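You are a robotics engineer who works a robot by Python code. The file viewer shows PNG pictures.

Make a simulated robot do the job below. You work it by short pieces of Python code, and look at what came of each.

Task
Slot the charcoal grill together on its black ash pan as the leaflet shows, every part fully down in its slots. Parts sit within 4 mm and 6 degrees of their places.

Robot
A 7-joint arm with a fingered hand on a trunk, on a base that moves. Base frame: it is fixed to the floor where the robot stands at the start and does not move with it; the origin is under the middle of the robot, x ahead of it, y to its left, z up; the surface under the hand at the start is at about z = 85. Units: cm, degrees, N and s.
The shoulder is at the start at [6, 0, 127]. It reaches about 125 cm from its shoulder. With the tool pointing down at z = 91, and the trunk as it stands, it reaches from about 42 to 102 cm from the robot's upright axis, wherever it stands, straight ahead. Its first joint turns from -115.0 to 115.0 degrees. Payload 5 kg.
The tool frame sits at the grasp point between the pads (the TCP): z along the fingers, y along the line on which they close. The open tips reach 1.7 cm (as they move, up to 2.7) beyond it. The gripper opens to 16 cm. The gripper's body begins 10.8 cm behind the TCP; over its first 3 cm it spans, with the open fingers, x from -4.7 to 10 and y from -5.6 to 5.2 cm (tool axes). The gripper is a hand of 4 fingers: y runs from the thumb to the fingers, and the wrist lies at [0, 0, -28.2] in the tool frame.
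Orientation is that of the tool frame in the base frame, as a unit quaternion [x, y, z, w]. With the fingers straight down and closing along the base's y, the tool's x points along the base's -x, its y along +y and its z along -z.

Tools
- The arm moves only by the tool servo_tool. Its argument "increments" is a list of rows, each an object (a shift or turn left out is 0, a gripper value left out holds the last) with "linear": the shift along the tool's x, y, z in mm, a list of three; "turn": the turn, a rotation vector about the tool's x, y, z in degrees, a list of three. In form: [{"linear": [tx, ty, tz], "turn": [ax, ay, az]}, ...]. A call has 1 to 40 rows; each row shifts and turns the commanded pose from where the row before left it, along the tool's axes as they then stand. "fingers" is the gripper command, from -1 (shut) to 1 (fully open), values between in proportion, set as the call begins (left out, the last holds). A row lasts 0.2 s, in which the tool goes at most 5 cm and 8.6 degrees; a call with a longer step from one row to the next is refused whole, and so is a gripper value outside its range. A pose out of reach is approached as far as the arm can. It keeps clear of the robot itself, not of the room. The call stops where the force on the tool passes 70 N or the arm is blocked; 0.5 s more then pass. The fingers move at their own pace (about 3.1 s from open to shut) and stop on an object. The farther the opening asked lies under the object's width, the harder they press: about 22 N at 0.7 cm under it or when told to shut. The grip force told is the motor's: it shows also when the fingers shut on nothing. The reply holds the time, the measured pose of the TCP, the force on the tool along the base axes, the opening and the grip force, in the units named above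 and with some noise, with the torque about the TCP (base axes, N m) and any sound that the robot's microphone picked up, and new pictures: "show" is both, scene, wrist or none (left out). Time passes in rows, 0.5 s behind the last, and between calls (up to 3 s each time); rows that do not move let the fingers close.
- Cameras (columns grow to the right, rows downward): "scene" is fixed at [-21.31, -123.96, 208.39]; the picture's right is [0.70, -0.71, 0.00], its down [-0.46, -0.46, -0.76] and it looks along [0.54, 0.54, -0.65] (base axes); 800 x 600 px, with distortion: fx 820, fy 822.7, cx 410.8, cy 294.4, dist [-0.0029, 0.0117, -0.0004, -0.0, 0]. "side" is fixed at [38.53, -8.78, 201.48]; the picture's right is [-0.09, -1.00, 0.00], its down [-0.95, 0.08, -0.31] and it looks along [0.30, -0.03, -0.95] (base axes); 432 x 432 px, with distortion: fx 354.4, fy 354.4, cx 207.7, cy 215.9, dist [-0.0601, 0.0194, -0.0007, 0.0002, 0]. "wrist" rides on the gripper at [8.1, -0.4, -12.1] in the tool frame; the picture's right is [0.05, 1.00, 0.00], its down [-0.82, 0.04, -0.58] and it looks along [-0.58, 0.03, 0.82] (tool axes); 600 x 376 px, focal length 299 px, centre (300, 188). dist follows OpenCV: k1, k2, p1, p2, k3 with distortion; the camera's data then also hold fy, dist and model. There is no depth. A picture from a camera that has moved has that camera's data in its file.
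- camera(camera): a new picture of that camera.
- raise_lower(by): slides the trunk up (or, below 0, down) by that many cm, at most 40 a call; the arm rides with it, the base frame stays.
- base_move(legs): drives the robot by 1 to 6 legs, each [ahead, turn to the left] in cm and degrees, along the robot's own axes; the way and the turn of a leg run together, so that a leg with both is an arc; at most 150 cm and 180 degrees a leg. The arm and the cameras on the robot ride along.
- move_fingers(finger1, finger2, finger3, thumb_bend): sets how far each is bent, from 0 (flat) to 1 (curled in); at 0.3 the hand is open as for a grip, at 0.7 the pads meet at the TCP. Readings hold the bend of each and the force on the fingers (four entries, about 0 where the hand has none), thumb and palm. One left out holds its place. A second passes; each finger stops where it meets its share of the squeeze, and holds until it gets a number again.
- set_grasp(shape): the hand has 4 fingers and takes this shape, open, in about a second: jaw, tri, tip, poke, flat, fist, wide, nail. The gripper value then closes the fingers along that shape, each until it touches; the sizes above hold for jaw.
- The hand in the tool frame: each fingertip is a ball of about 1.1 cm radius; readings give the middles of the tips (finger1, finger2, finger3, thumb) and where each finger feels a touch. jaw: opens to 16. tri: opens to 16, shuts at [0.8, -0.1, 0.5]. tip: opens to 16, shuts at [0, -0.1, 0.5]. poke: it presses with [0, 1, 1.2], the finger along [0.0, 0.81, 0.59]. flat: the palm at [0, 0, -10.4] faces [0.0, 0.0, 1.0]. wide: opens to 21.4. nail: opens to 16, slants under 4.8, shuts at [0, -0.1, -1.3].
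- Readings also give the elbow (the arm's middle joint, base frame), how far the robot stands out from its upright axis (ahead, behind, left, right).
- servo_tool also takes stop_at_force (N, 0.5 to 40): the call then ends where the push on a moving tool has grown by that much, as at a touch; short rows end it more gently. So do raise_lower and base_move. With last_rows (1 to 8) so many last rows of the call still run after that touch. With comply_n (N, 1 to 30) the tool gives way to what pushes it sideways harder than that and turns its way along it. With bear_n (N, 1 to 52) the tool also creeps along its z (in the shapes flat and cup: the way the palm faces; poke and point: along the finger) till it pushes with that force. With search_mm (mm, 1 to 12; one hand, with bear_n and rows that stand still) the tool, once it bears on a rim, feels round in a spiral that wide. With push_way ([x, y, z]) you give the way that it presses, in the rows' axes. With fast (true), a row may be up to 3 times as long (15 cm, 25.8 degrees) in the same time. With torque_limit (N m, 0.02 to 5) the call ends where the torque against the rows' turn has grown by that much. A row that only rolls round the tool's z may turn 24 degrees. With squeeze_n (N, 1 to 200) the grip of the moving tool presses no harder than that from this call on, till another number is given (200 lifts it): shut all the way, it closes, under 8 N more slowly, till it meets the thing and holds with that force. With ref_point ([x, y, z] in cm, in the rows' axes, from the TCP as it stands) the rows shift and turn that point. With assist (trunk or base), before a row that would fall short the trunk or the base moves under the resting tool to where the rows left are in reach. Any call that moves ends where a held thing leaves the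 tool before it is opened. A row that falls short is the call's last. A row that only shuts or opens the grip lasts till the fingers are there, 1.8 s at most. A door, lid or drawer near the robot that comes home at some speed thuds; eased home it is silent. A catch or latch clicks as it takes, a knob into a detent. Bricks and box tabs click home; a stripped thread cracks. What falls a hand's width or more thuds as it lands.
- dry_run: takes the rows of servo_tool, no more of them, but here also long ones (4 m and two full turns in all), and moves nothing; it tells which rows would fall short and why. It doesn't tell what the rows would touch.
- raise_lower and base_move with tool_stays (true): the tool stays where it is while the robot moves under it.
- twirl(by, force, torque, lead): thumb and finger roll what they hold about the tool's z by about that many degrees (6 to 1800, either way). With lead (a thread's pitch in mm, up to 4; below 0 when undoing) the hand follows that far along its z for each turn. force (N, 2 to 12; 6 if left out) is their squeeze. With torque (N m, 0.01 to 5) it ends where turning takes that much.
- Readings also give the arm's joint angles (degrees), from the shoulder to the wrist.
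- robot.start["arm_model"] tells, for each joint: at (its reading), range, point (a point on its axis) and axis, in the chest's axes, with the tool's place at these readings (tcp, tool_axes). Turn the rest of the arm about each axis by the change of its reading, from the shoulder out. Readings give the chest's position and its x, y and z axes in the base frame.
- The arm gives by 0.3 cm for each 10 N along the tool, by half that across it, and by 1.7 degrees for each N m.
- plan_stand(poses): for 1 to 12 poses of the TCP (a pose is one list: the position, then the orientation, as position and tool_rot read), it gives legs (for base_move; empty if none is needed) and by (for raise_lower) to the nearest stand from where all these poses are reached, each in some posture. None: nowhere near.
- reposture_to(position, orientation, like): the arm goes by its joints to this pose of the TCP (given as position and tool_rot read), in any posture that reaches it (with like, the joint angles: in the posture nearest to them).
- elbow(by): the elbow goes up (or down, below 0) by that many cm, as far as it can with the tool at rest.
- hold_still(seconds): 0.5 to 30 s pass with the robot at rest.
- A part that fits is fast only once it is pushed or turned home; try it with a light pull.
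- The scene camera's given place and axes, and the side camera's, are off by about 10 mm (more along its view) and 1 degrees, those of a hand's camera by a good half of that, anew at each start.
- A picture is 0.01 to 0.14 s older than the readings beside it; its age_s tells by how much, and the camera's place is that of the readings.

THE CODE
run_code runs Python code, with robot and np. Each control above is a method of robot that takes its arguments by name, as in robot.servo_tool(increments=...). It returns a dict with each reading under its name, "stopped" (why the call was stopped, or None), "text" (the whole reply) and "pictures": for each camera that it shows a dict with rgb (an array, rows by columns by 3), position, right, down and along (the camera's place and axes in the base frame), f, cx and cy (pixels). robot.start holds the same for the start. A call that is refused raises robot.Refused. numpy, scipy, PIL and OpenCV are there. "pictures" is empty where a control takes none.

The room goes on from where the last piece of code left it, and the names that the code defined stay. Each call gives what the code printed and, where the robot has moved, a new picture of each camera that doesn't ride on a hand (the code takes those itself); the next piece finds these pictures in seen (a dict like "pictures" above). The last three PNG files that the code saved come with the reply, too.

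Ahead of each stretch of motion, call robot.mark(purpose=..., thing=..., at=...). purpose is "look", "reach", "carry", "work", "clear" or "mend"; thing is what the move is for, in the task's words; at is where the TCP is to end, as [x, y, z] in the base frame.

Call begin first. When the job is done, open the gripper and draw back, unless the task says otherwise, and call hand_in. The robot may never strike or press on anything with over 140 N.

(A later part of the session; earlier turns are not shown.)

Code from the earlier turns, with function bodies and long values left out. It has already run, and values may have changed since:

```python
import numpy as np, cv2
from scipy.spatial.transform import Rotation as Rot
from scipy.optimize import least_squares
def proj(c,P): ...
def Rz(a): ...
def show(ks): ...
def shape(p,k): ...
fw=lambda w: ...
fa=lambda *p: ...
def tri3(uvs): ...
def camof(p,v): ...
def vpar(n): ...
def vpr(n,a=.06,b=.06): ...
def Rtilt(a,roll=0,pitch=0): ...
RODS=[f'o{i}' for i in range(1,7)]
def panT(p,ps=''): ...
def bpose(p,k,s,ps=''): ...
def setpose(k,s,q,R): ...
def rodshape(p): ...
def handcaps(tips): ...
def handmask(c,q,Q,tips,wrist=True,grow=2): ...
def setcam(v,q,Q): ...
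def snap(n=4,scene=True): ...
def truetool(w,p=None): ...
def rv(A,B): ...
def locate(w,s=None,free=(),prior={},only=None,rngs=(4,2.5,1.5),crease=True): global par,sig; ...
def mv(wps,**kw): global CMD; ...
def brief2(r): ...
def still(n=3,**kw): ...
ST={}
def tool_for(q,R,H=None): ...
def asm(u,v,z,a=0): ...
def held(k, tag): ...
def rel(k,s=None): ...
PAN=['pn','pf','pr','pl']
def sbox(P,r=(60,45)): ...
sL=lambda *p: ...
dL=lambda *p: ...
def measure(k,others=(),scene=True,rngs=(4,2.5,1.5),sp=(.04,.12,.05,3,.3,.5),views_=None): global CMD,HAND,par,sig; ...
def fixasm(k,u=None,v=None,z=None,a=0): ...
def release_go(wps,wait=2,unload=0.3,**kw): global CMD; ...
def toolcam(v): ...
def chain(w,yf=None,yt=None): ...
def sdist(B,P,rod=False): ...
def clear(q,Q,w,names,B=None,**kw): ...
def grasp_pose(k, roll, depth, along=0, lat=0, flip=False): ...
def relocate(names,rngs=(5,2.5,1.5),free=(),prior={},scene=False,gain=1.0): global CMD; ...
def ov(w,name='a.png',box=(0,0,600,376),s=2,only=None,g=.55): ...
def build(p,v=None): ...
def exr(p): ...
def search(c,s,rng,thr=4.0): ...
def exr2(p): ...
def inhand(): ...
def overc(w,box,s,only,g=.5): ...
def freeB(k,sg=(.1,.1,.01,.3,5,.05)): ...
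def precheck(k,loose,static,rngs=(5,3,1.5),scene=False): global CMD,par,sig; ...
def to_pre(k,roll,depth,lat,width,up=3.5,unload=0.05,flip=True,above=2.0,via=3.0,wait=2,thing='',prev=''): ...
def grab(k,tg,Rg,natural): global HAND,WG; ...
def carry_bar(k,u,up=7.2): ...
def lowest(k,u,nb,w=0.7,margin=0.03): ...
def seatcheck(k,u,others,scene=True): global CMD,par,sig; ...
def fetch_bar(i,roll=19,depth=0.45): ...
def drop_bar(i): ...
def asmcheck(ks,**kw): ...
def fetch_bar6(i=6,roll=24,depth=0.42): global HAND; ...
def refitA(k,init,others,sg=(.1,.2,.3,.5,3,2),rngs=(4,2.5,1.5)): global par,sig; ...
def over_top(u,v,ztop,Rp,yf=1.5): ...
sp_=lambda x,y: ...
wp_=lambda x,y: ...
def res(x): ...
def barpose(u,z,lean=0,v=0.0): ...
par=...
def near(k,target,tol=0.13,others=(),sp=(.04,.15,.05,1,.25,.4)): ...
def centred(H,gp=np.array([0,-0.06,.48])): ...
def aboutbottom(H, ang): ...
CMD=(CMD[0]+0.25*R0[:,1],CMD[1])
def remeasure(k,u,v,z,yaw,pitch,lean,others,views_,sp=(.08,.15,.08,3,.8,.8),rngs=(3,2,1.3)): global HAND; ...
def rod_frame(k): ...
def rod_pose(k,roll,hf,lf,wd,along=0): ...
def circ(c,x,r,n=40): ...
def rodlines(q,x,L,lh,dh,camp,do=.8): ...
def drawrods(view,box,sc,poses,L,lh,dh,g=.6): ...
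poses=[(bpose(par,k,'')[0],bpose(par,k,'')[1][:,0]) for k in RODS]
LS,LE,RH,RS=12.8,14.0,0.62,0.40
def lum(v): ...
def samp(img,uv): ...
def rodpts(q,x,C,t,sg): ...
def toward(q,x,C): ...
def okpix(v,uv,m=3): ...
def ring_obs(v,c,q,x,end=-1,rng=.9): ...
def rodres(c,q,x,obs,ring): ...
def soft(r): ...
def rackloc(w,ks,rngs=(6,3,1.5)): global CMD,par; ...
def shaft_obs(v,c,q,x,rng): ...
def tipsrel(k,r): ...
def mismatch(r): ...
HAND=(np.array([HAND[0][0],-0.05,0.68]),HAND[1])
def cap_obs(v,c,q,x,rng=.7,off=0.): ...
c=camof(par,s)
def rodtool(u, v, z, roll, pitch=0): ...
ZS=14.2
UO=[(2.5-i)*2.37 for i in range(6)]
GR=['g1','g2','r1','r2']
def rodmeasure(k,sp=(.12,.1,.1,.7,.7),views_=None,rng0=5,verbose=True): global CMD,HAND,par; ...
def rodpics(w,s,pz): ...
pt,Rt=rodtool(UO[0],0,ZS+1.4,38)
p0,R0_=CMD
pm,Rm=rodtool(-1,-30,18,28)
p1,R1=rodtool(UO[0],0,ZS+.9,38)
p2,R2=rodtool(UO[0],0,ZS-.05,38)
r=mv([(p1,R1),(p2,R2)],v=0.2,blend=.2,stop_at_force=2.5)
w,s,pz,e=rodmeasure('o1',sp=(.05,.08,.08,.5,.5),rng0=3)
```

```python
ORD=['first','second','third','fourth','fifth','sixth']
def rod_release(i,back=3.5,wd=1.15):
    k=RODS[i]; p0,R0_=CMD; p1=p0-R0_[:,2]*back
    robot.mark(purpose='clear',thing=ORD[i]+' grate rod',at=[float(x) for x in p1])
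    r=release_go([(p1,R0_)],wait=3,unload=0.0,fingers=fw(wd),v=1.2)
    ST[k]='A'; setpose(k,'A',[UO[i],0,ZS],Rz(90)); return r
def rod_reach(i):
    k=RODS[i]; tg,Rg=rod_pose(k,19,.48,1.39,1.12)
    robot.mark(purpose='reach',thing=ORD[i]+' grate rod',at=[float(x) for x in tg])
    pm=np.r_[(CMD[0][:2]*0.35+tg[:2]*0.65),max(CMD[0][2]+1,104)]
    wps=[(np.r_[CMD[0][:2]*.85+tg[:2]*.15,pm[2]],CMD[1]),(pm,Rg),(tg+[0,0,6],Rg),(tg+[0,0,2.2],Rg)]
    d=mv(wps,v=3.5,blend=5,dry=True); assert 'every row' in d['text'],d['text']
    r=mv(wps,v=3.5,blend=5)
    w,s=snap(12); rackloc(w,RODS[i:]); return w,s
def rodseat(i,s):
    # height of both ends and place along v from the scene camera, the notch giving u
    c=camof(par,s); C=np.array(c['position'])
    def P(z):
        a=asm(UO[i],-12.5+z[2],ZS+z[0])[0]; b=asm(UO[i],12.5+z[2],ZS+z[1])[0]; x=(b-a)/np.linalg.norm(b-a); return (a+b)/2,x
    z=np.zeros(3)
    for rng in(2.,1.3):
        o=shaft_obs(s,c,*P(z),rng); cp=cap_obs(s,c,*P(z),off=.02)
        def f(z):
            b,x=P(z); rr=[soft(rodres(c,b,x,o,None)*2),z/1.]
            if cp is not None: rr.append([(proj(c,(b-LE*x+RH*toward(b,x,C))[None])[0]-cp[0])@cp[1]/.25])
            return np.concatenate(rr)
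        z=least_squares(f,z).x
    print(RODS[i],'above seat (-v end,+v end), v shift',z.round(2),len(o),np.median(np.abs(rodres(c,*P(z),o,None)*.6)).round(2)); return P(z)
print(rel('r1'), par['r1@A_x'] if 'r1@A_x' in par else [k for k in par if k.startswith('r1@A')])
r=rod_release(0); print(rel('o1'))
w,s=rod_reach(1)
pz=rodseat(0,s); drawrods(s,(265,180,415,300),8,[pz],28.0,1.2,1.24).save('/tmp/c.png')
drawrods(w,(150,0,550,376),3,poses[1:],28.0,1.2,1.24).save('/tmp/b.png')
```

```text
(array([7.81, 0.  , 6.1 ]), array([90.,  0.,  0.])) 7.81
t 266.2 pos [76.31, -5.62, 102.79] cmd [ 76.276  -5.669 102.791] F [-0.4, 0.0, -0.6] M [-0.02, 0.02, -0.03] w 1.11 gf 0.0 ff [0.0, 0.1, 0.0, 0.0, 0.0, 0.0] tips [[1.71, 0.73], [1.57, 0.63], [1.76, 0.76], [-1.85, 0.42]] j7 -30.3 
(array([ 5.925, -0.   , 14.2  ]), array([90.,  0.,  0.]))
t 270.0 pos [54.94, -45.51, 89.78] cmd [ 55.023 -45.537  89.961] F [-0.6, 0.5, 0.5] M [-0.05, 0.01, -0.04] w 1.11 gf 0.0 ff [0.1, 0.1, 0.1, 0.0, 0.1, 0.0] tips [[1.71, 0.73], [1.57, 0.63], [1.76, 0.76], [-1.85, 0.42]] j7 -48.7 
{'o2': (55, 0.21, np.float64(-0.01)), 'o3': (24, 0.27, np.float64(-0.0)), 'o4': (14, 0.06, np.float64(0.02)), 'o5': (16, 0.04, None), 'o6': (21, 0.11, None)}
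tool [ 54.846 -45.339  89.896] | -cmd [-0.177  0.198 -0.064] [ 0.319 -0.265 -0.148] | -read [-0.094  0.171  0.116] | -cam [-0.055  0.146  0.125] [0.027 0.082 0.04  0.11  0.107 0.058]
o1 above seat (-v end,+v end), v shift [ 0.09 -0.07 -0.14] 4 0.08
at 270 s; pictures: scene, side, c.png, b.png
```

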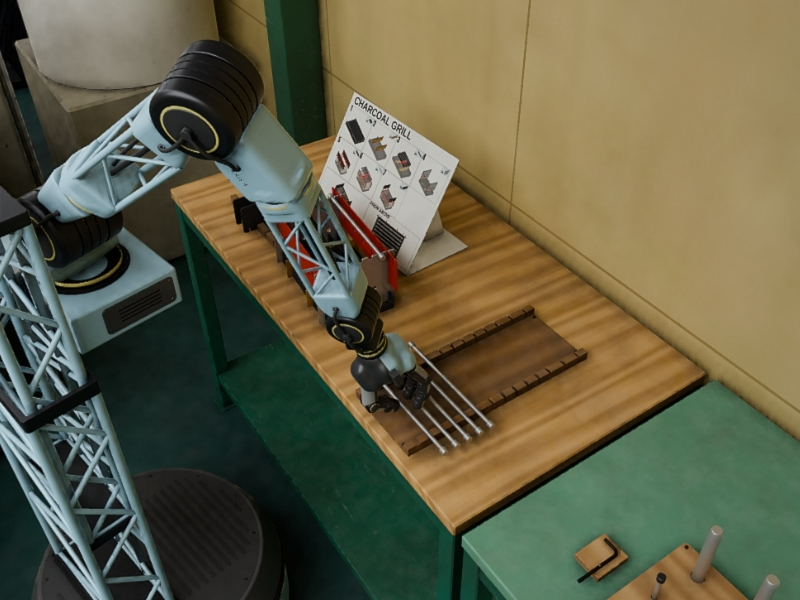

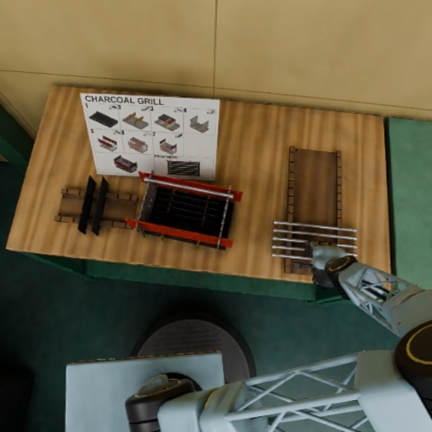

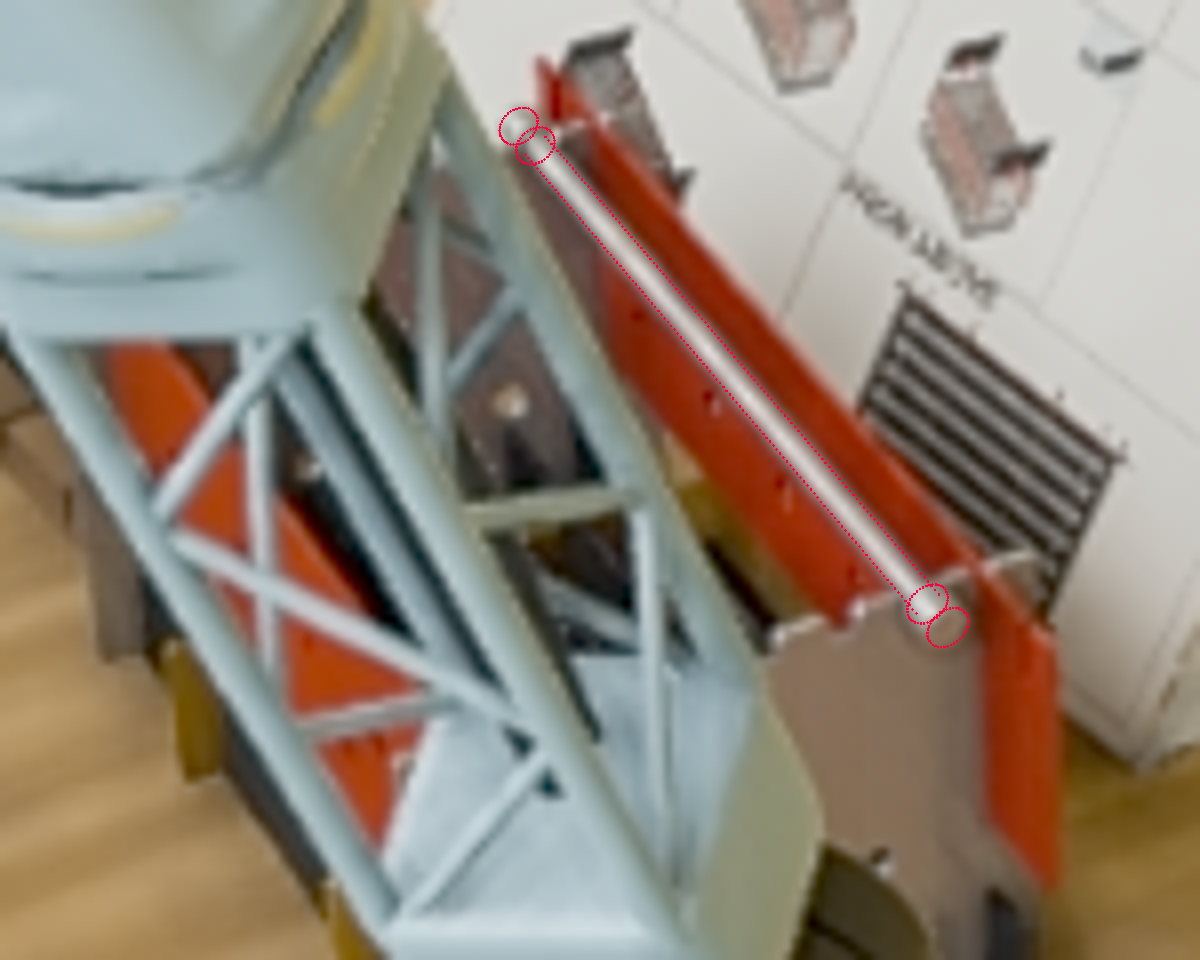

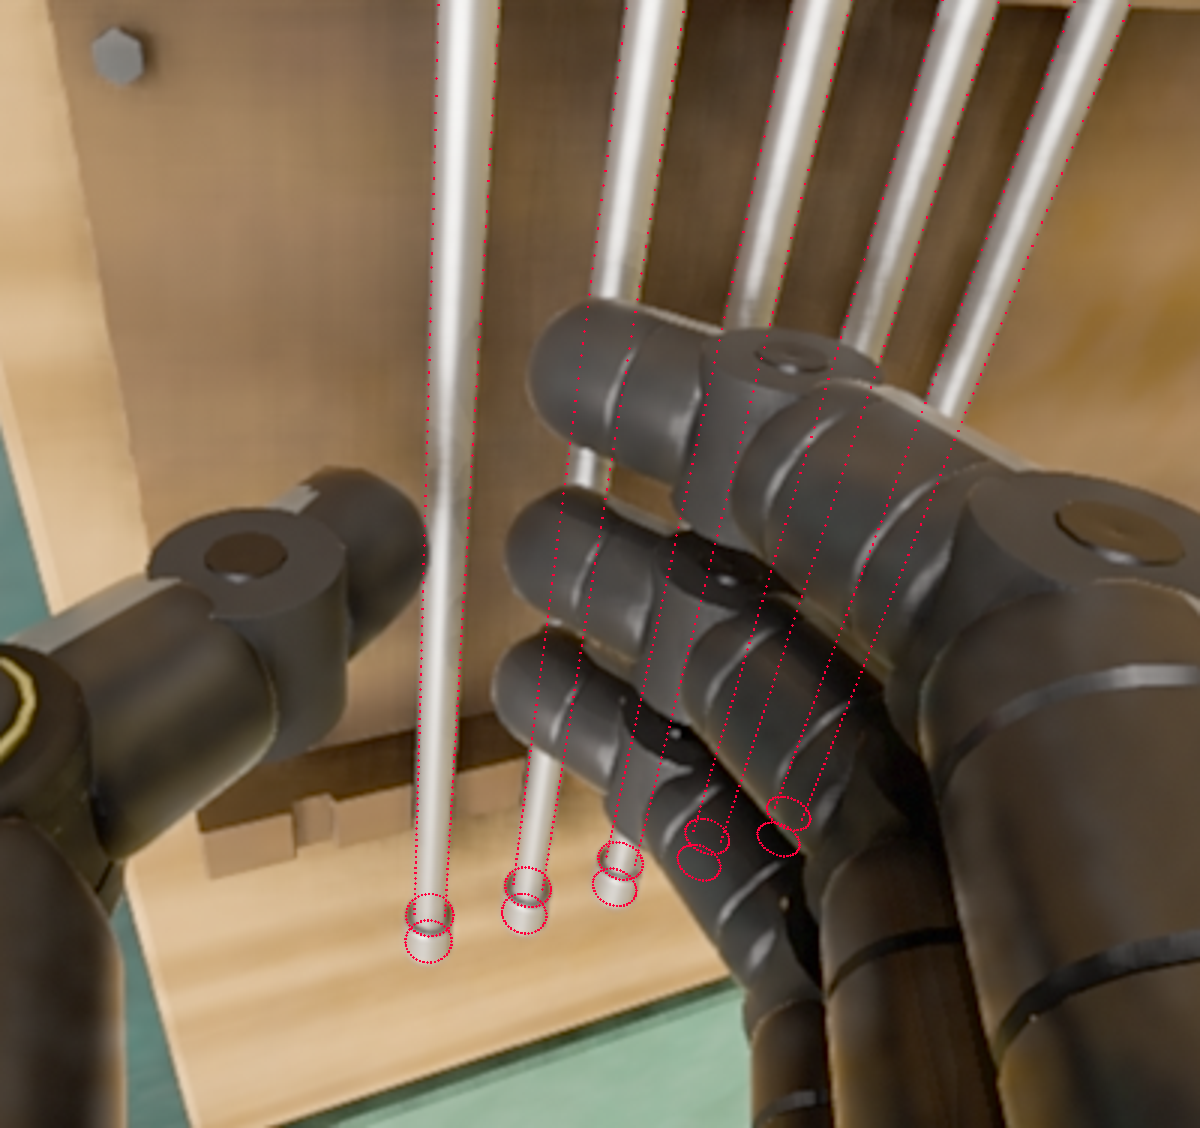

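```python
def rod_grab(i,hf=.48,lf=1.39,roll=19):
    global HAND
    k=RODS[i]; tg,Rg=rod_pose(k,roll,hf,lf,1.12)
    r=mv([(np.r_[tg[:2],tg[2]+1.3],Rg),(tg+[0,0,.5],Rg),(tg,Rg)],v=0.4,blend=.3,stop_at_force=3.5)
    w,s=snap(8); rackloc(w,RODS[i:]); tipsrel(k,r)
    if CMD[0][2]-tg[2]>0.15 and not r['stopped']:
        r=mv([(tg,Rg)],v=0.15,stop_at_force=3.5); w,s=snap(8); rackloc(w,RODS[i:]); tipsrel(k,r)
    r=still(2,fingers=-1,squeeze_n=12); A=mismatch(r); print('angles',A)
    q0,R0=rod_frame(k); HAND=(CMD[1].T@(q0-CMD[0]),CMD[1].T@R0); print('rod in tool',HAND[0])
    return r,(None not in A and np.mean(A[:3])+A[3]<27)
def rod_lift(i):
    global HAND
    k=RODS[i]; robot.mark(purpose='carry',thing=ORD[i]+' grate rod',at=[float(x) for x in asm(UO[i],0,15)[0]])
    p0,R0_=CMD; lat=np.cross(rod_frame(k)[1][:,0],[0,0,1]); dl=np.clip(HAND[0][1]+.03,-.2,.2)*.7
    r=mv([(p0+dl*lat+[0,0,.3],R0_),(p0+dl*lat+[0,0,2.0],R0_)],v=0.5,blend=.2,stop_at_force=7)
    ok=not r['stopped'] and r['gripper_width']>.15
    if ok:
        A=mismatch(r); print('angles',A); ok=None not in A and np.mean(A[:3])+A[3]<30
        HAND=(np.array([HAND[0][0],-0.03,np.mean([t[2] for t in r['touch'][:3]])*.5+r['touch'][3][2]*.5+.02]),HAND[1])
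    return ok
def rod_carry(i,roll,h=1.4):
    pt,Rt=rodtool(UO[i],0,ZS+h,roll); p0,R0_=CMD; u0=(asm(0,0,0)[1].T@(p0-asm(0,0,0)[0]))[0]
    pm,Rm=rodtool((u0+UO[i])/2,-30,18,(roll+19)/2)
    wps=[(p0+[0,0,8],R0_),(pm,Rm),(pt+[0,0,1.8],Rt),(pt,Rt)]
    d=mv(wps,v=3.3,acc=1.0,blend=4,dry=True); assert 'every row' in d['text'],d['text']
    r=mv(wps,v=3.3,acc=1.0,blend=4); assert not r['stopped']
    return rodmeasure(RODS[i])
r,ok=rod_grab(1)
if ok and rod_lift(1):
    w,s,pz,e=rod_carry(1,37); rodpics(w,s,pz)
```

```text
t 271.9 pos [54.94, -45.78, 87.86] cmd [ 54.962 -45.765  87.871] F [0.3, 0.7, 2.1] M [0.01, -0.02, -0.01] w 1.12 gf 0.0 ff [0.0, 0.0, 0.0, 0.1, 1.9, 0.1] tips [[1.71, 0.73], [1.57, 0.63], [1.76, 0.76], [-1.85, 0.42]] j7 -48.7 STOP stopped in row 6: the force on the tool changed by as much as was asked; the commanded pose now lies on the row's line, as far along as the tool got
    touch: [-, -, -, [0.03, -1.88, 1.82]]
{'o2': (44, 0.22, np.float64(-0.01)), 'o3': (25, 0.26, np.float64(-0.0)), 'o4': (13, 0.08, np.float64(0.02)), 'o5': (17, 0.07, None), 'o6': (21, 0.11, None)}
tool [ 54.941 -45.693  87.908] | -cmd [-0.021  0.073  0.037] [ 0.021 -0.122 -0.033] | -read [0.001 0.087 0.048] | -cam [-0.043  0.058  0.026] [0.023 0.08  0.037 0.102 0.098 0.06 ]
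[('f1', 1.44, 0.52), ('f2', 1.26, 0.57), ('f3', 1.48, 0.51), ('th', -2.04, -0.34)]
t 273.1 pos [55.18, -45.76, 87.8] cmd [ 54.941 -45.693  87.908] F [0.83, -0.72, 0.88] M [-0.07, 0.01, 0.04] w 0.36 gf 11.8 ff [3.8, 3.8, 4.7, 0.0, 10.2, 0.0] tips [[1.18, 0.66], [1.23, 0.56], [1.22, 0.68], [-1.39, 0.37]] j7 -48.6 
    touch: [[3.0, 0.46, 0.72], [0.01, 0.32, 0.74], [-3.02, 0.42, 0.66], [-0.08, -0.45, 0.54]]
angles [5.0, 11.0, -1.0, 10.0]
rod in tool [0.17  0.191 0.756]
t 274.6 pos [55.21, -45.91, 89.96] cmd [ 55.078 -45.719  89.908] F [0.4, 0.1, -1.4] M [-0.01, 0.01, -0.02] w 0.37 gf 12.0 ff [3.8, 3.3, 3.9, 0.0, 11.3, 0.1] tips [[1.18, 0.66], [1.23, 0.56], [1.22, 0.68], [-1.39, 0.37]] j7 -48.1 
    touch: [[3.01, 0.35, 0.63], [0.01, 0.43, 0.69], [-2.98, 0.42, 0.71], [-0.03, -0.44, 0.62]]
angles [-2.0, 9.0, 2.0, 15.0]
t 279.1 pos [76.06, -6.04, 100.95] cmd [ 76.007  -6.054 101.198] F [0.8, 0.1, -0.2] M [-0.01, -0.03, -0.01] w 0.37 gf 12.3 ff [3.6, 3.0, 3.6, 0.1, 10.7, 0.0] tips [[1.18, 0.66], [1.23, 0.56], [1.22, 0.68], [-1.39, 0.37]] j7 -31.7 
    touch: [[2.95, 0.39, 0.74], [0.01, 0.4, 0.69], [-2.97, 0.37, 0.71], [0.03, -0.44, 0.66]]
{'w': (593, 0.2)}
tool [ 76.16   -6.036 101.014] | -cmd [ 0.153  0.018 -0.184] [-0.438  0.346  0.045] | -read [0.1   0.004 0.064] | -cam [0.178 0.006 0.069] sig [0.014 0.008 0.005 0.021 0.029 0.023]
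o2 ends/centre (u,v,z) [  3.739 -12.509  15.39 ] [ 3.707 -0.009 15.422] [ 3.676 12.49  15.454] | z [-0.066  0.013  0.008  0.664  0.099] sig [0.05  0.053 0.065 0.292 0.243]
  n 39 15 med|r| 0.11 0.3 ring -0.0 cap 0.05 HAND [ 0.104 -0.014  0.67 ] [ 1.     0.003 -0.011]
at 279 s; pictures: scene, side, b.png, a.png, c.png
```

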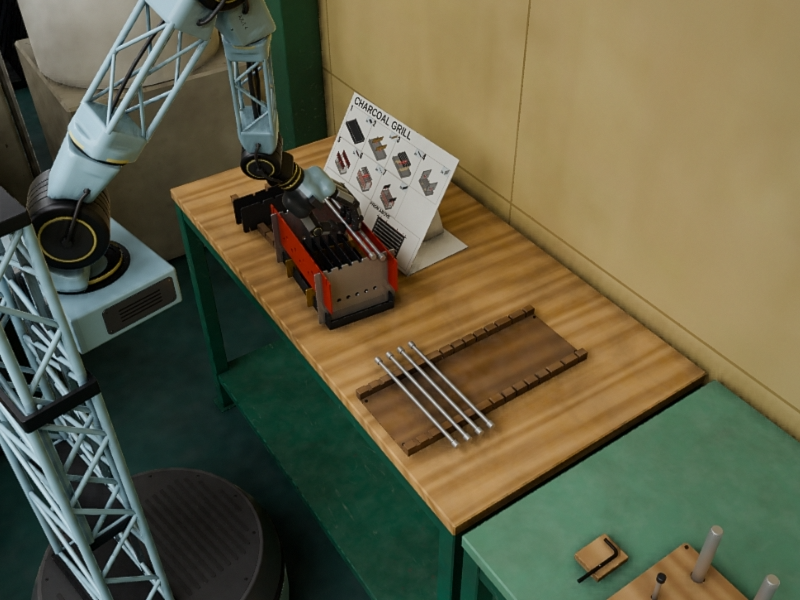

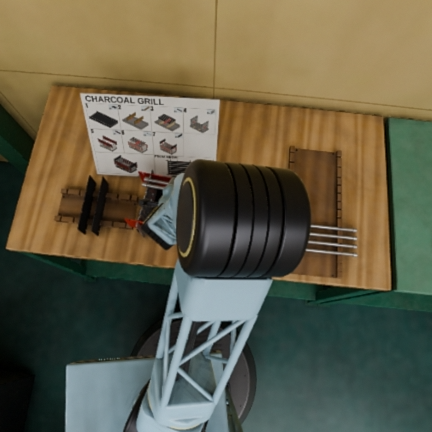

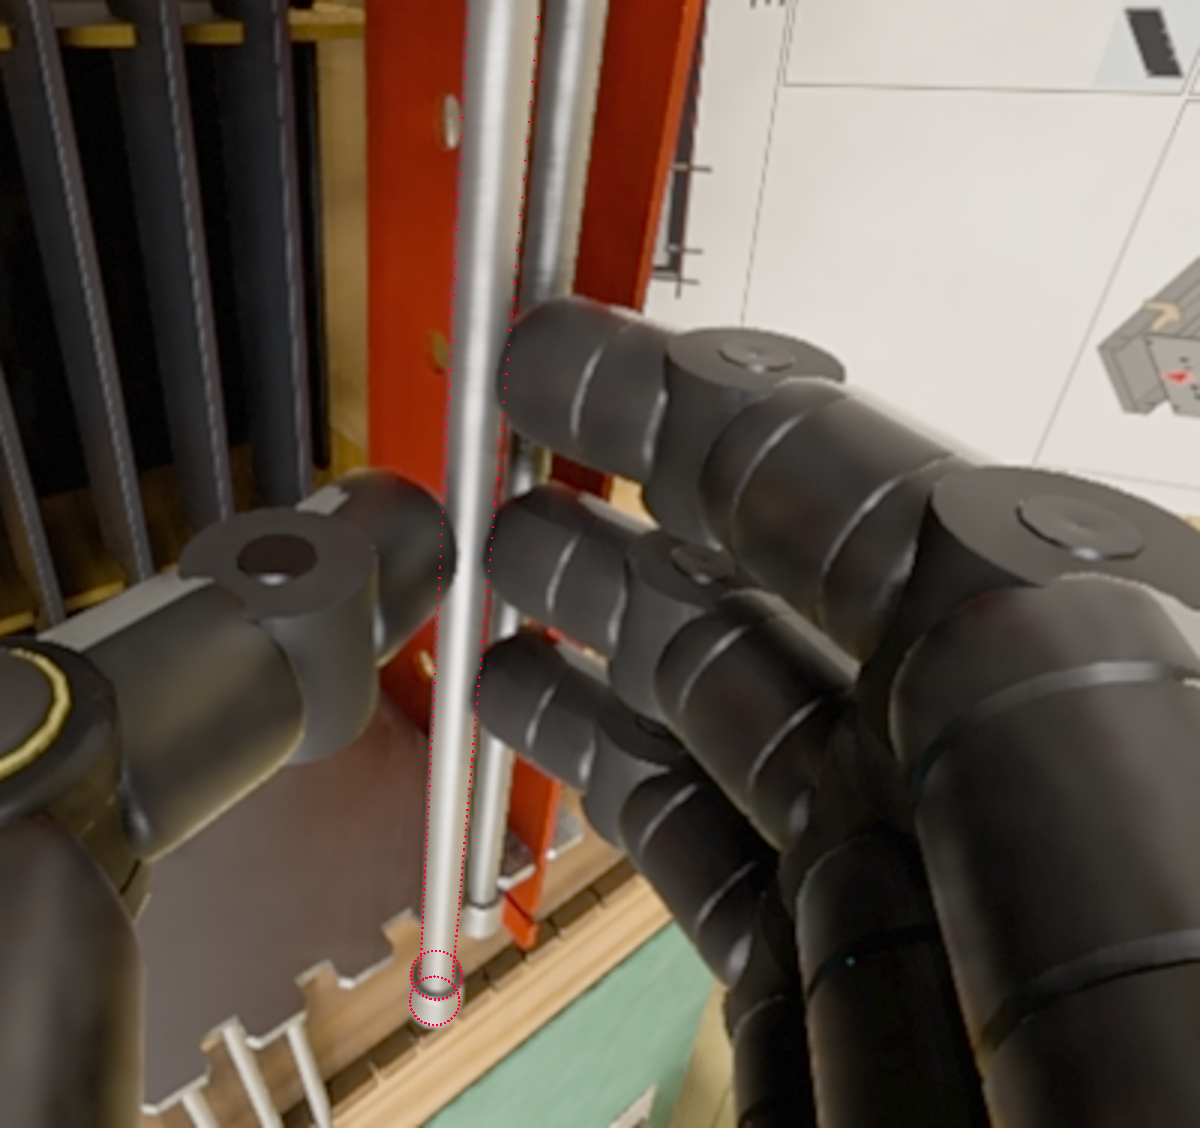

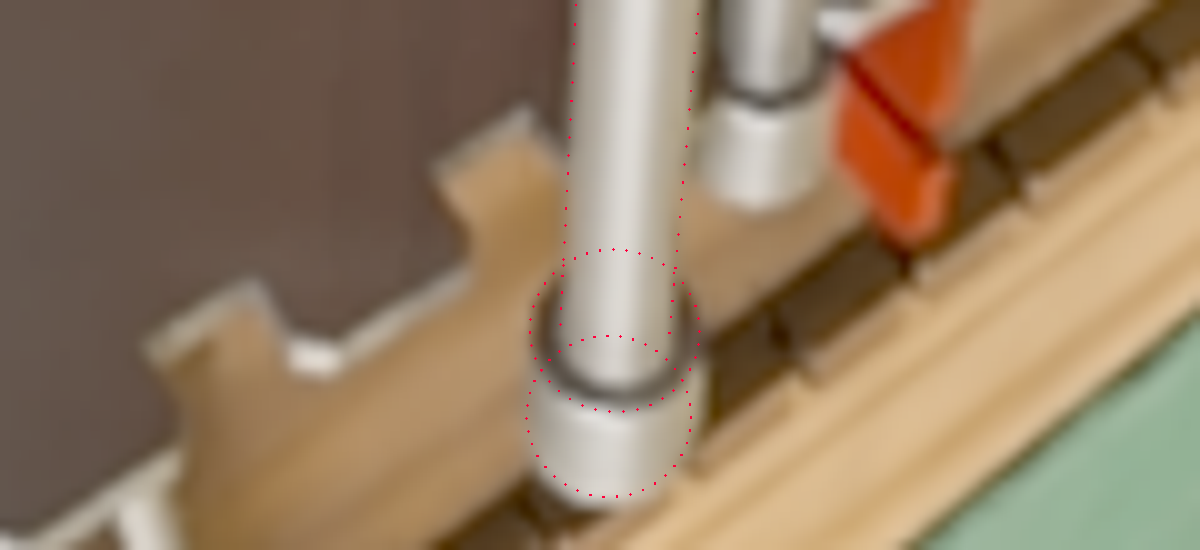

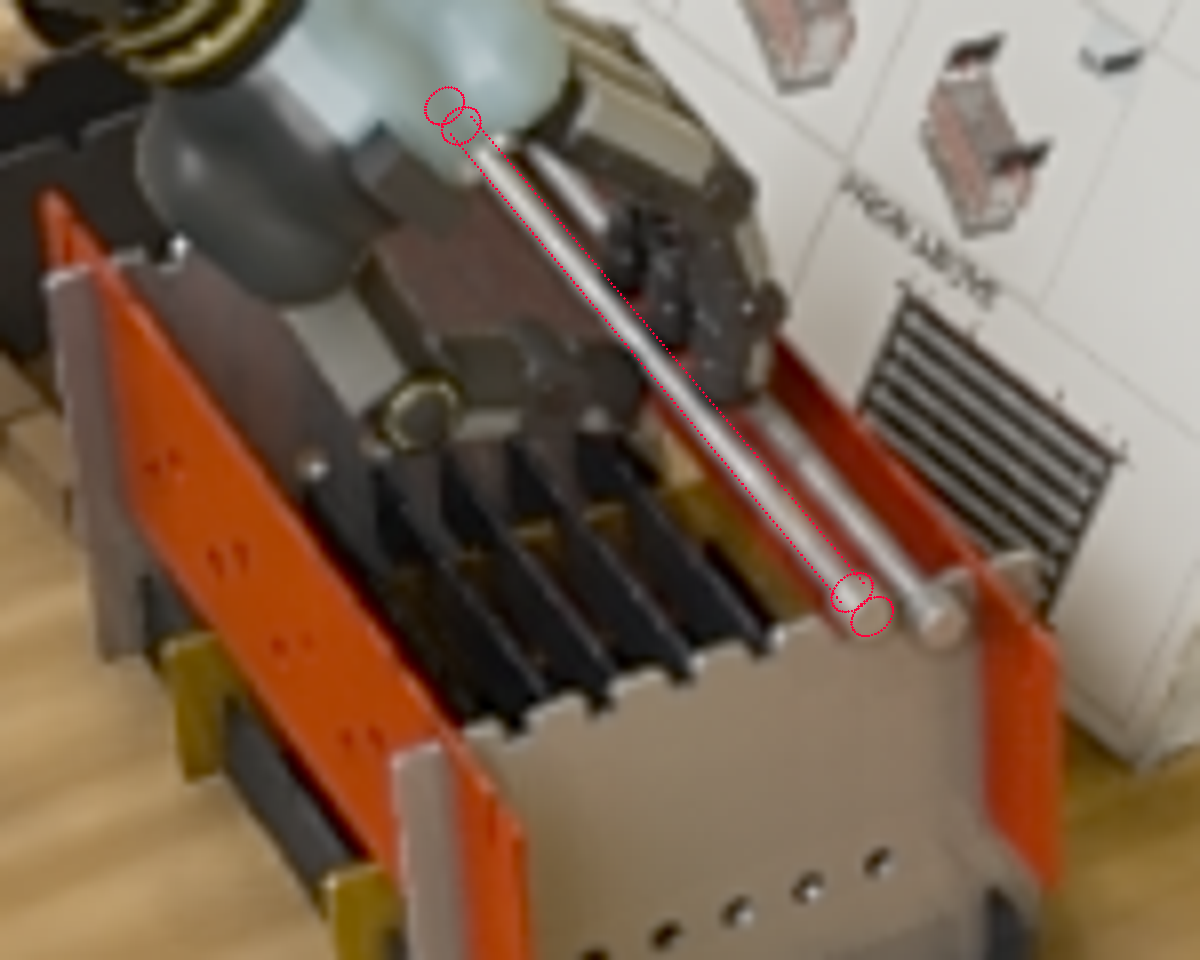

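```python
def rod_lower(i,roll,h=.1,v0=0.):
    p1,R1=rodtool(UO[i],v0,ZS+max(.95,h+.05),roll); p2,R2=rodtool(UO[i],v0,ZS+h,roll)
    r=mv([(p1,R1),(p2,R2)],v=0.2,blend=.2,stop_at_force=2.5)
    return rodmeasure(RODS[i],sp=(.05,.08,.08,.5,.5),rng0=3)
def nomask(s):
    s2=dict(s); s2['mask']=None; return s2
w,s,pz,e=rod_lower(1,37); rodpics(w,s,pz)
if e[:,2].max()<14.63 and np.abs(e[:,0]-UO[1]).max()<.22:
    rod_release(1); w,s=rod_reach(2)
    pzs=[rodseat(j,nomask(s)) for j in range(2)]; drawrods(s,(265,180,415,300),8,pzs,28.0,1.2,1.24).save('/tmp/d.png')
```

```text
t 280.7 pos [75.96, -6.01, 99.73] cmd [76.015 -5.981 99.891] F [0.6, 0.2, -2.0] M [-0.02, 0.01, 0.02] w 0.37 gf 11.9 ff [3.7, 3.0, 3.4, 0.0, 10.3, 0.1] tips [[1.18, 0.66], [1.23, 0.56], [1.22, 0.68], [-1.39, 0.37]] j7 -30.9 
    touch: [[2.96, 0.42, 0.71], [0.04, 0.43, 0.69], [-3.0, 0.37, 0.79], [-0.05, -0.5, 0.74]]
{'w': (597, 0.21)}
tool [76.043 -5.961 99.87 ] | -cmd [ 0.028  0.02  -0.021] [0.34  0.151 0.128] | -read [0.083 0.049 0.14 ] | -cam [0.004 0.014 0.015] sig [0.014 0.006 0.004 0.018 0.031 0.022]
o2 ends/centre (u,v,z) [  3.652 -12.49   14.198] [ 3.572  0.009 14.29 ] [ 3.492 12.508 14.382] | z [-0.022 -0.001  0.013  0.139  0.238] sig [0.039 0.041 0.05  0.232 0.193]
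  n 39 16 med|r| 0.1 0.3 ring -0.0 cap 0.07 HAND [ 0.082 -0.008  0.659] [ 1.     0.001 -0.016]
t 283.2 pos [73.86, -5.34, 102.52] cmd [ 74.042  -5.342 102.674] F [1.0, 0.4, 0.3] M [0.02, -0.01, -0.03] w 1.11 gf 0.0 ff [0.0, 0.0, 0.1, 0.0, 0.0, 0.0] tips [[1.61, 0.68], [1.67, 0.64], [1.62, 0.59], [-1.82, 0.41]] j7 -30.9 
t 287.0 pos [57.61, -46.04, 89.88] cmd [ 57.766 -46.056  89.961] F [0.5, 0.5, 0.2] M [0.03, 0.03, -0.02] w 1.11 gf 0.1 ff [0.1, 0.0, 0.1, 0.0, 0.1, 0.0] tips [[1.61, 0.68], [1.67, 0.64], [1.62, 0.59], [-1.82, 0.41]] j7 -49.9 
{'o3': (56, 0.19, np.float64(-0.0)), 'o4': (22, 0.27, np.float64(0.0)), 'o5': (15, 0.07, None), 'o6': (17, 0.07, None)}
tool [ 57.498 -45.973  89.966] | -cmd [-0.267  0.083  0.005] [-0.    -0.361 -0.327] | -read [-0.112  0.067  0.086] | -cam [-0.123 -0.054  0.134] [0.031 0.088 0.043 0.115 0.125 0.059]
o1 above seat (-v end,+v end), v shift [ 0.11 -0.15 -0.17] 48 0.29
o2 above seat (-v end,+v end), v shift [-0.13  0.03 -0.26] 45 0.14
at 287 s; pictures: scene, side, a.png, c.png, d.png
```

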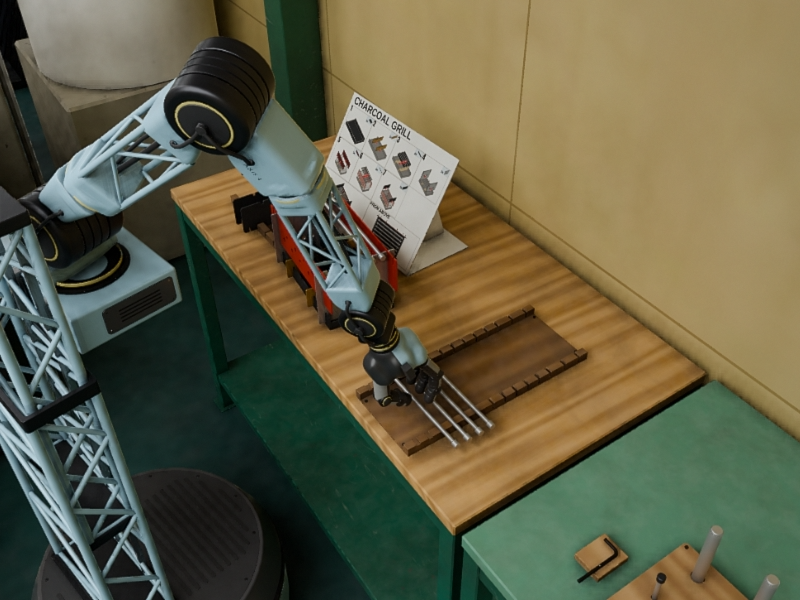

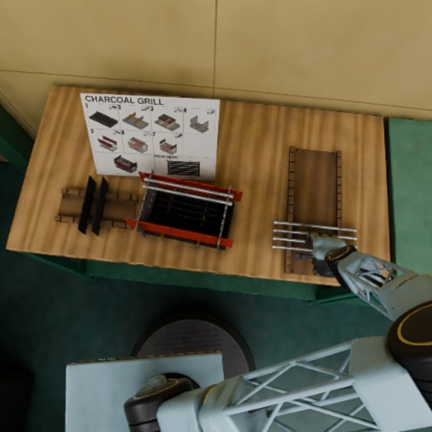

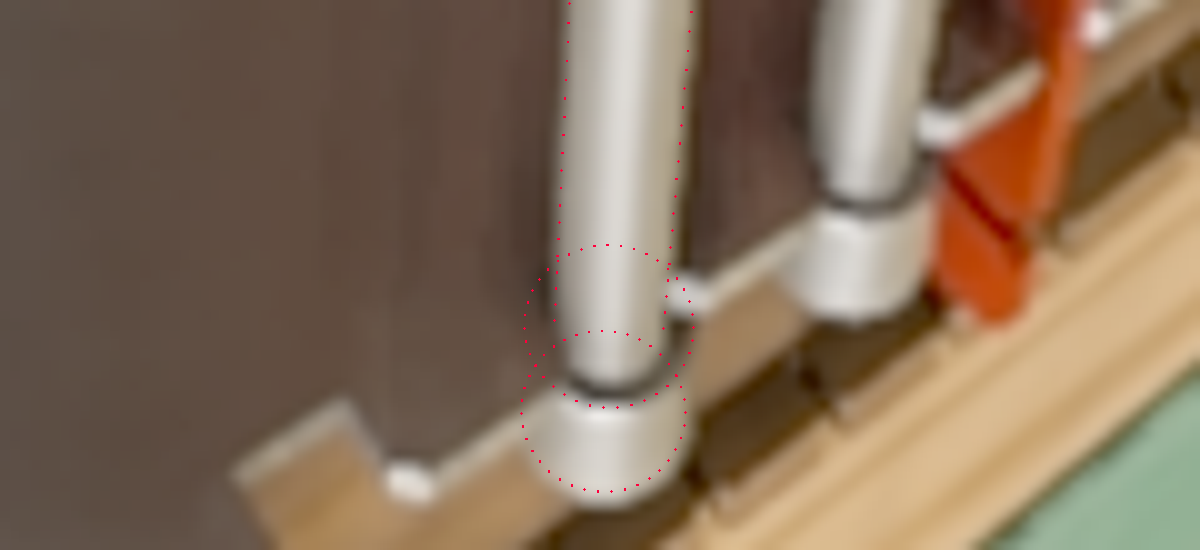

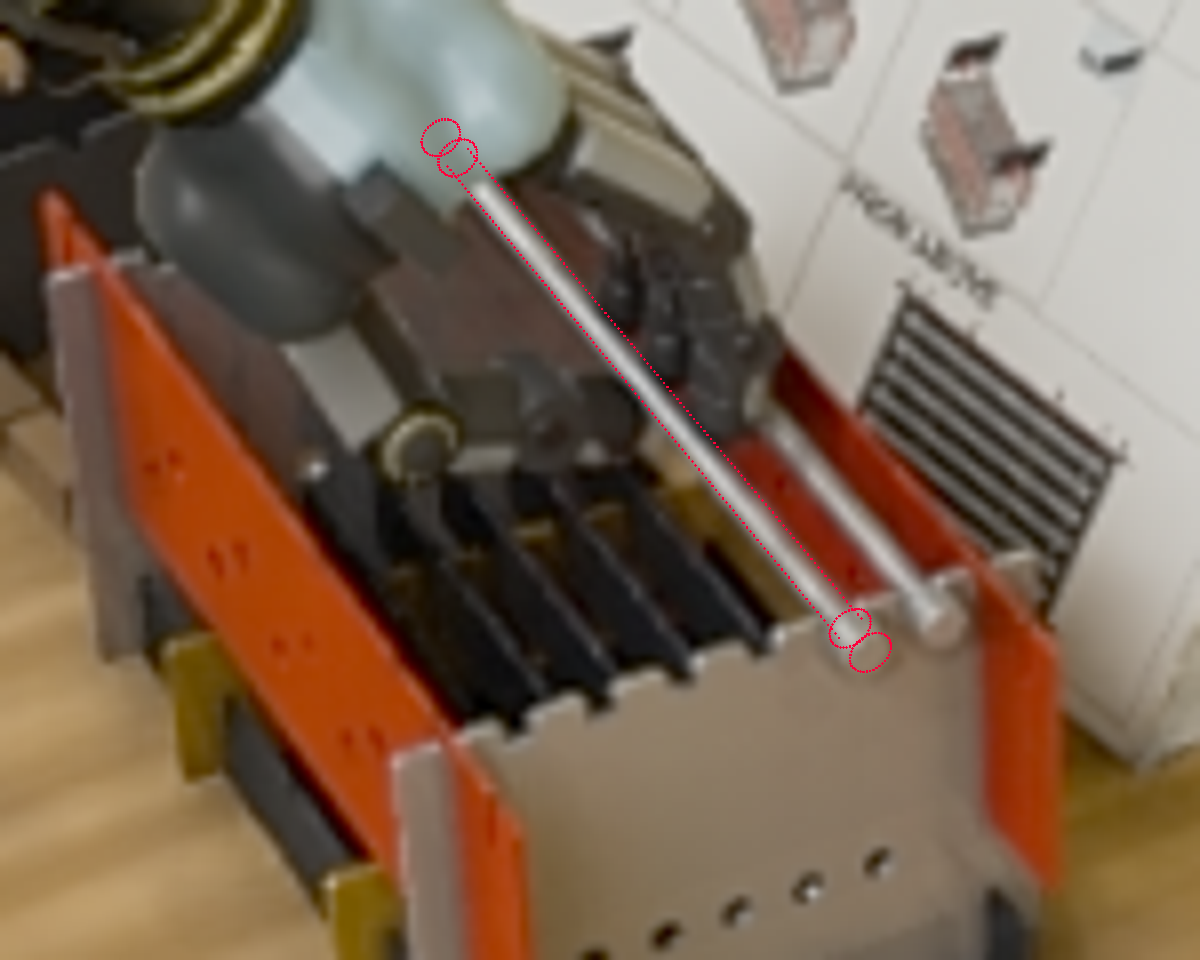

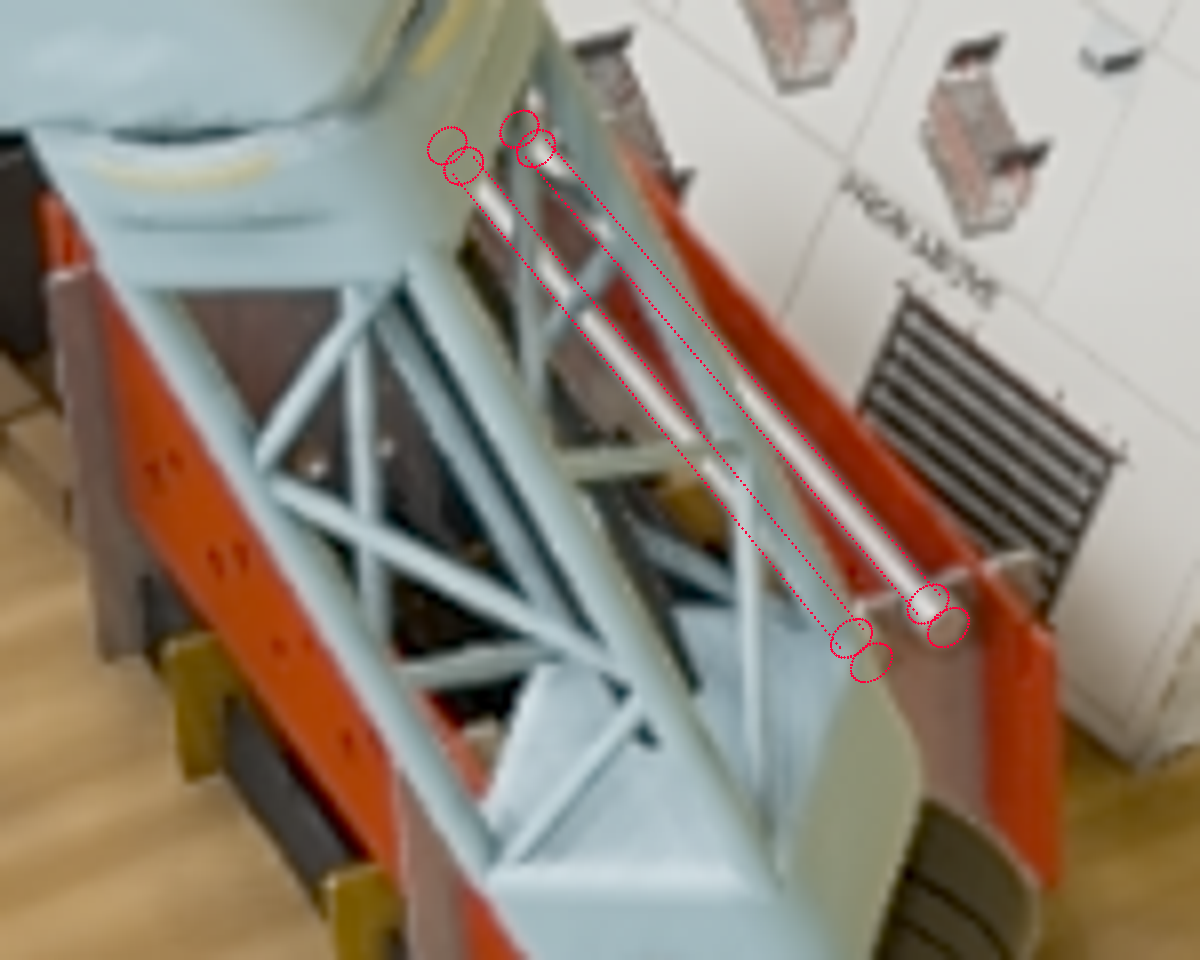

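```python
r,ok=rod_grab(2,hf=.5,lf=1.42)
if ok and rod_lift(2):
    w,s,pz,e=rod_carry(2,36)
    if np.abs(e[:,0]-UO[2]).max()<.45:
        w,s,pz,e=rod_lower(2,36); rodpics(w,s,pz)
        if e[:,2].max()<14.63 and np.abs(e[:,0]-UO[2]).max()<.22:
            rod_release(2); w,s=rod_reach(3); print('ready for the fourth')
```

```text
t 288.9 pos [57.82, -46.23, 87.73] cmd [ 57.894 -46.184  87.819] F [-0.2, -0.2, 3.1] M [0.0, 0.02, 0.01] w 1.18 gf 0.0 ff [0.0, 0.0, 0.2, 0.0, 1.9, 0.0] tips [[1.61, 0.68], [1.67, 0.64], [1.62, 0.59], [-1.82, 0.41]] j7 -50.0 STOP stopped in row 6: the force on the tool changed by as much as was asked; the commanded pose now lies on the row's line, as far along as the tool got
    touch: [-, -, -, [-0.41, -1.99, 1.91]]
{'o3': (48, 0.23, np.float64(-0.01)), 'o4': (26, 0.4, np.float64(0.0)), 'o5': (13, 0.04, np.float64(0.02)), 'o6': (17, 0.07, None)}
tool [ 57.811 -46.068  87.938] | -cmd [-0.084  0.116  0.119] [-0.005 -0.03  -0.027] | -read [-0.009  0.162  0.208] | -cam [-0.158  0.07   0.031] [0.026 0.083 0.038 0.108 0.115 0.06 ]
[('f1', 1.41, 0.58), ('f2', 1.46, 0.63), ('f3', 1.4, 0.64), ('th', -1.91, -0.3)]
t 290.4 pos [57.84, -46.22, 87.72] cmd [ 57.811 -46.068  87.938] F [0.89, -0.2, 1.32] M [-0.02, -0.02, 0.02] w 0.43 gf 12.5 ff [3.7, 2.8, 4.5, 0.0, 9.5, 0.0] tips [[1.11, 0.64], [1.32, 0.6], [1.19, 0.78], [-1.36, 0.46]] j7 -50.0 
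    touch: [[2.99, 0.37, 0.73], [-0.04, 0.37, 0.6], [-2.99, 0.36, 0.7], [0.06, -0.45, 0.68]]
angles [7.0, 0.0, -6.0, 14.0]
rod in tool [-0.001  0.087  0.754]
t 291.9 pos [58.08, -46.23, 89.85] cmd [ 57.891 -46.084  89.938] F [0.1, 0.4, -1.3] M [0.04, 0.03, 0.0] w 0.41 gf 11.8 ff [3.8, 2.3, 3.8, 0.1, 10.3, 0.0] tips [[1.11, 0.64], [1.21, 0.64], [1.19, 0.78], [-1.36, 0.46]] j7 -49.5 
    touch: [[3.0, 0.44, 0.61], [-0.01, 0.35, 0.67], [-3.0, 0.44, 0.71], [0.01, -0.43, 0.63]]
angles [-3.0, 2.0, -5.0, 10.0]
t 296.2 pos [74.0, -5.17, 100.81] cmd [ 73.794  -5.22  101.204] F [-1.0, 0.1, -1.6] M [0.01, -0.02, 0.03] w 0.39 gf 11.7 ff [3.7, 2.1, 4.0, 0.1, 10.2, 0.0] tips [[1.31, 0.53], [1.21, 0.64], [1.12, 0.74], [-1.36, 0.46]] j7 -31.6 
    touch: [[3.09, 0.43, 0.63], [0.01, 0.32, 0.58], [-3.0, 0.31, 0.7], [0.0, -0.4, 0.57]]
{'w': (688, 0.19)}
tool [ 73.943  -5.069 100.972] | -cmd [ 0.149  0.15  -0.231] [-0.167 -0.01  -0.106] | -read [-0.057  0.101  0.162] | -cam [-0.09  -0.033  0.13 ] sig [0.003 0.007 0.004 0.019 0.01  0.012]
o3 ends/centre (u,v,z) [  1.14  -12.359  15.124] [ 1.277  0.138 15.387] [ 1.415 12.634 15.651] | z [-0.047 -0.007  0.018  1.364 -0.522] sig [0.052 0.053 0.065 0.293 0.243]
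  n 39 16 med|r| 0.14 0.4 ring -0.01 cap 0.06 HAND [-0.047 -0.026  0.647] [ 1.     0.022 -0.009]
t 297.7 pos [73.67, -5.3, 99.93] cmd [73.817 -5.168 99.884] F [-0.8, 0.0, -0.3] M [0.03, -0.03, -0.03] w 0.39 gf 11.8 ff [4.2, 2.1, 3.7, 0.0, 11.0, 0.0] tips [[1.12, 0.65], [1.21, 0.64], [1.12, 0.74], [-1.36, 0.46]] j7 -32.9 
    touch: [[3.07, 0.39, 0.68], [0.04, 0.35, 0.63], [-3.01, 0.25, 0.61], [0.0, -0.42, 0.59]]
{'w': (587, 0.21)}
tool [73.812 -5.248 99.934] | -cmd [-0.005 -0.08   0.05 ] [-0.238  0.343  0.029] | -read [0.142 0.052 0.004] | -cam [-0.09   0.043  0.034] sig [0.003 0.007 0.004 0.02  0.01  0.013]
o3 ends/centre (u,v,z) [  1.25  -12.601  14.327] [ 1.201 -0.101 14.346] [ 1.151 12.399 14.366] | z [-0.019  0.    -0.002  0.417  0.197] sig [0.041 0.041 0.05  0.234 0.193]
  n 38 16 med|r| 0.11 0.4 ring -0.01 cap 0.12 HAND [-0.067 -0.027  0.65 ] [ 1.     0.024 -0.017]
t 300.2 pos [71.82, -4.73, 102.57] cmd [ 71.866  -4.62  102.775] F [0.1, -0.6, 0.7] M [-0.03, 0.04, 0.01] w 1.16 gf 0.1 ff [0.1, 0.0, 0.1, 0.0, 0.1, 0.0] tips [[1.59, 0.74], [1.57, 0.59], [1.58, 0.66], [-1.81, 0.4]] j7 -32.4 
Traceback (most recent call last):
  File "code110", line 7, in <module>
    rod_release(2); w,s=rod_reach(3); print('ready for the fourth')
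                        ~~~~~~~~~^^^
  File "code107", line 12, in rod_reach
    d=mv(wps,v=3.5,blend=5,dry=True); assert 'every row' in d['text'],d['text']
                                             ^^^^^^^^^^^^^^^^^^^^^^^^
AssertionError: would fall short: row 2, 3 (row 2: joint 4 at its end (1 is at the shoulder); short by 2.3 cm and 0.0 degrees; another posture of the arm reaches the last pose; with assist the robot looks for a place from which the rows are in reach)
fingertips at the last pose, as now bent (base frame): [[62.8, -44.0, 89.6], [62.3, -46.9, 89.6], [61.7, -49.9, 89.5], [59.0, -46.3, 88.7]]
at 300 s; pictures: scene, side, b.png, a.png, c.png
```

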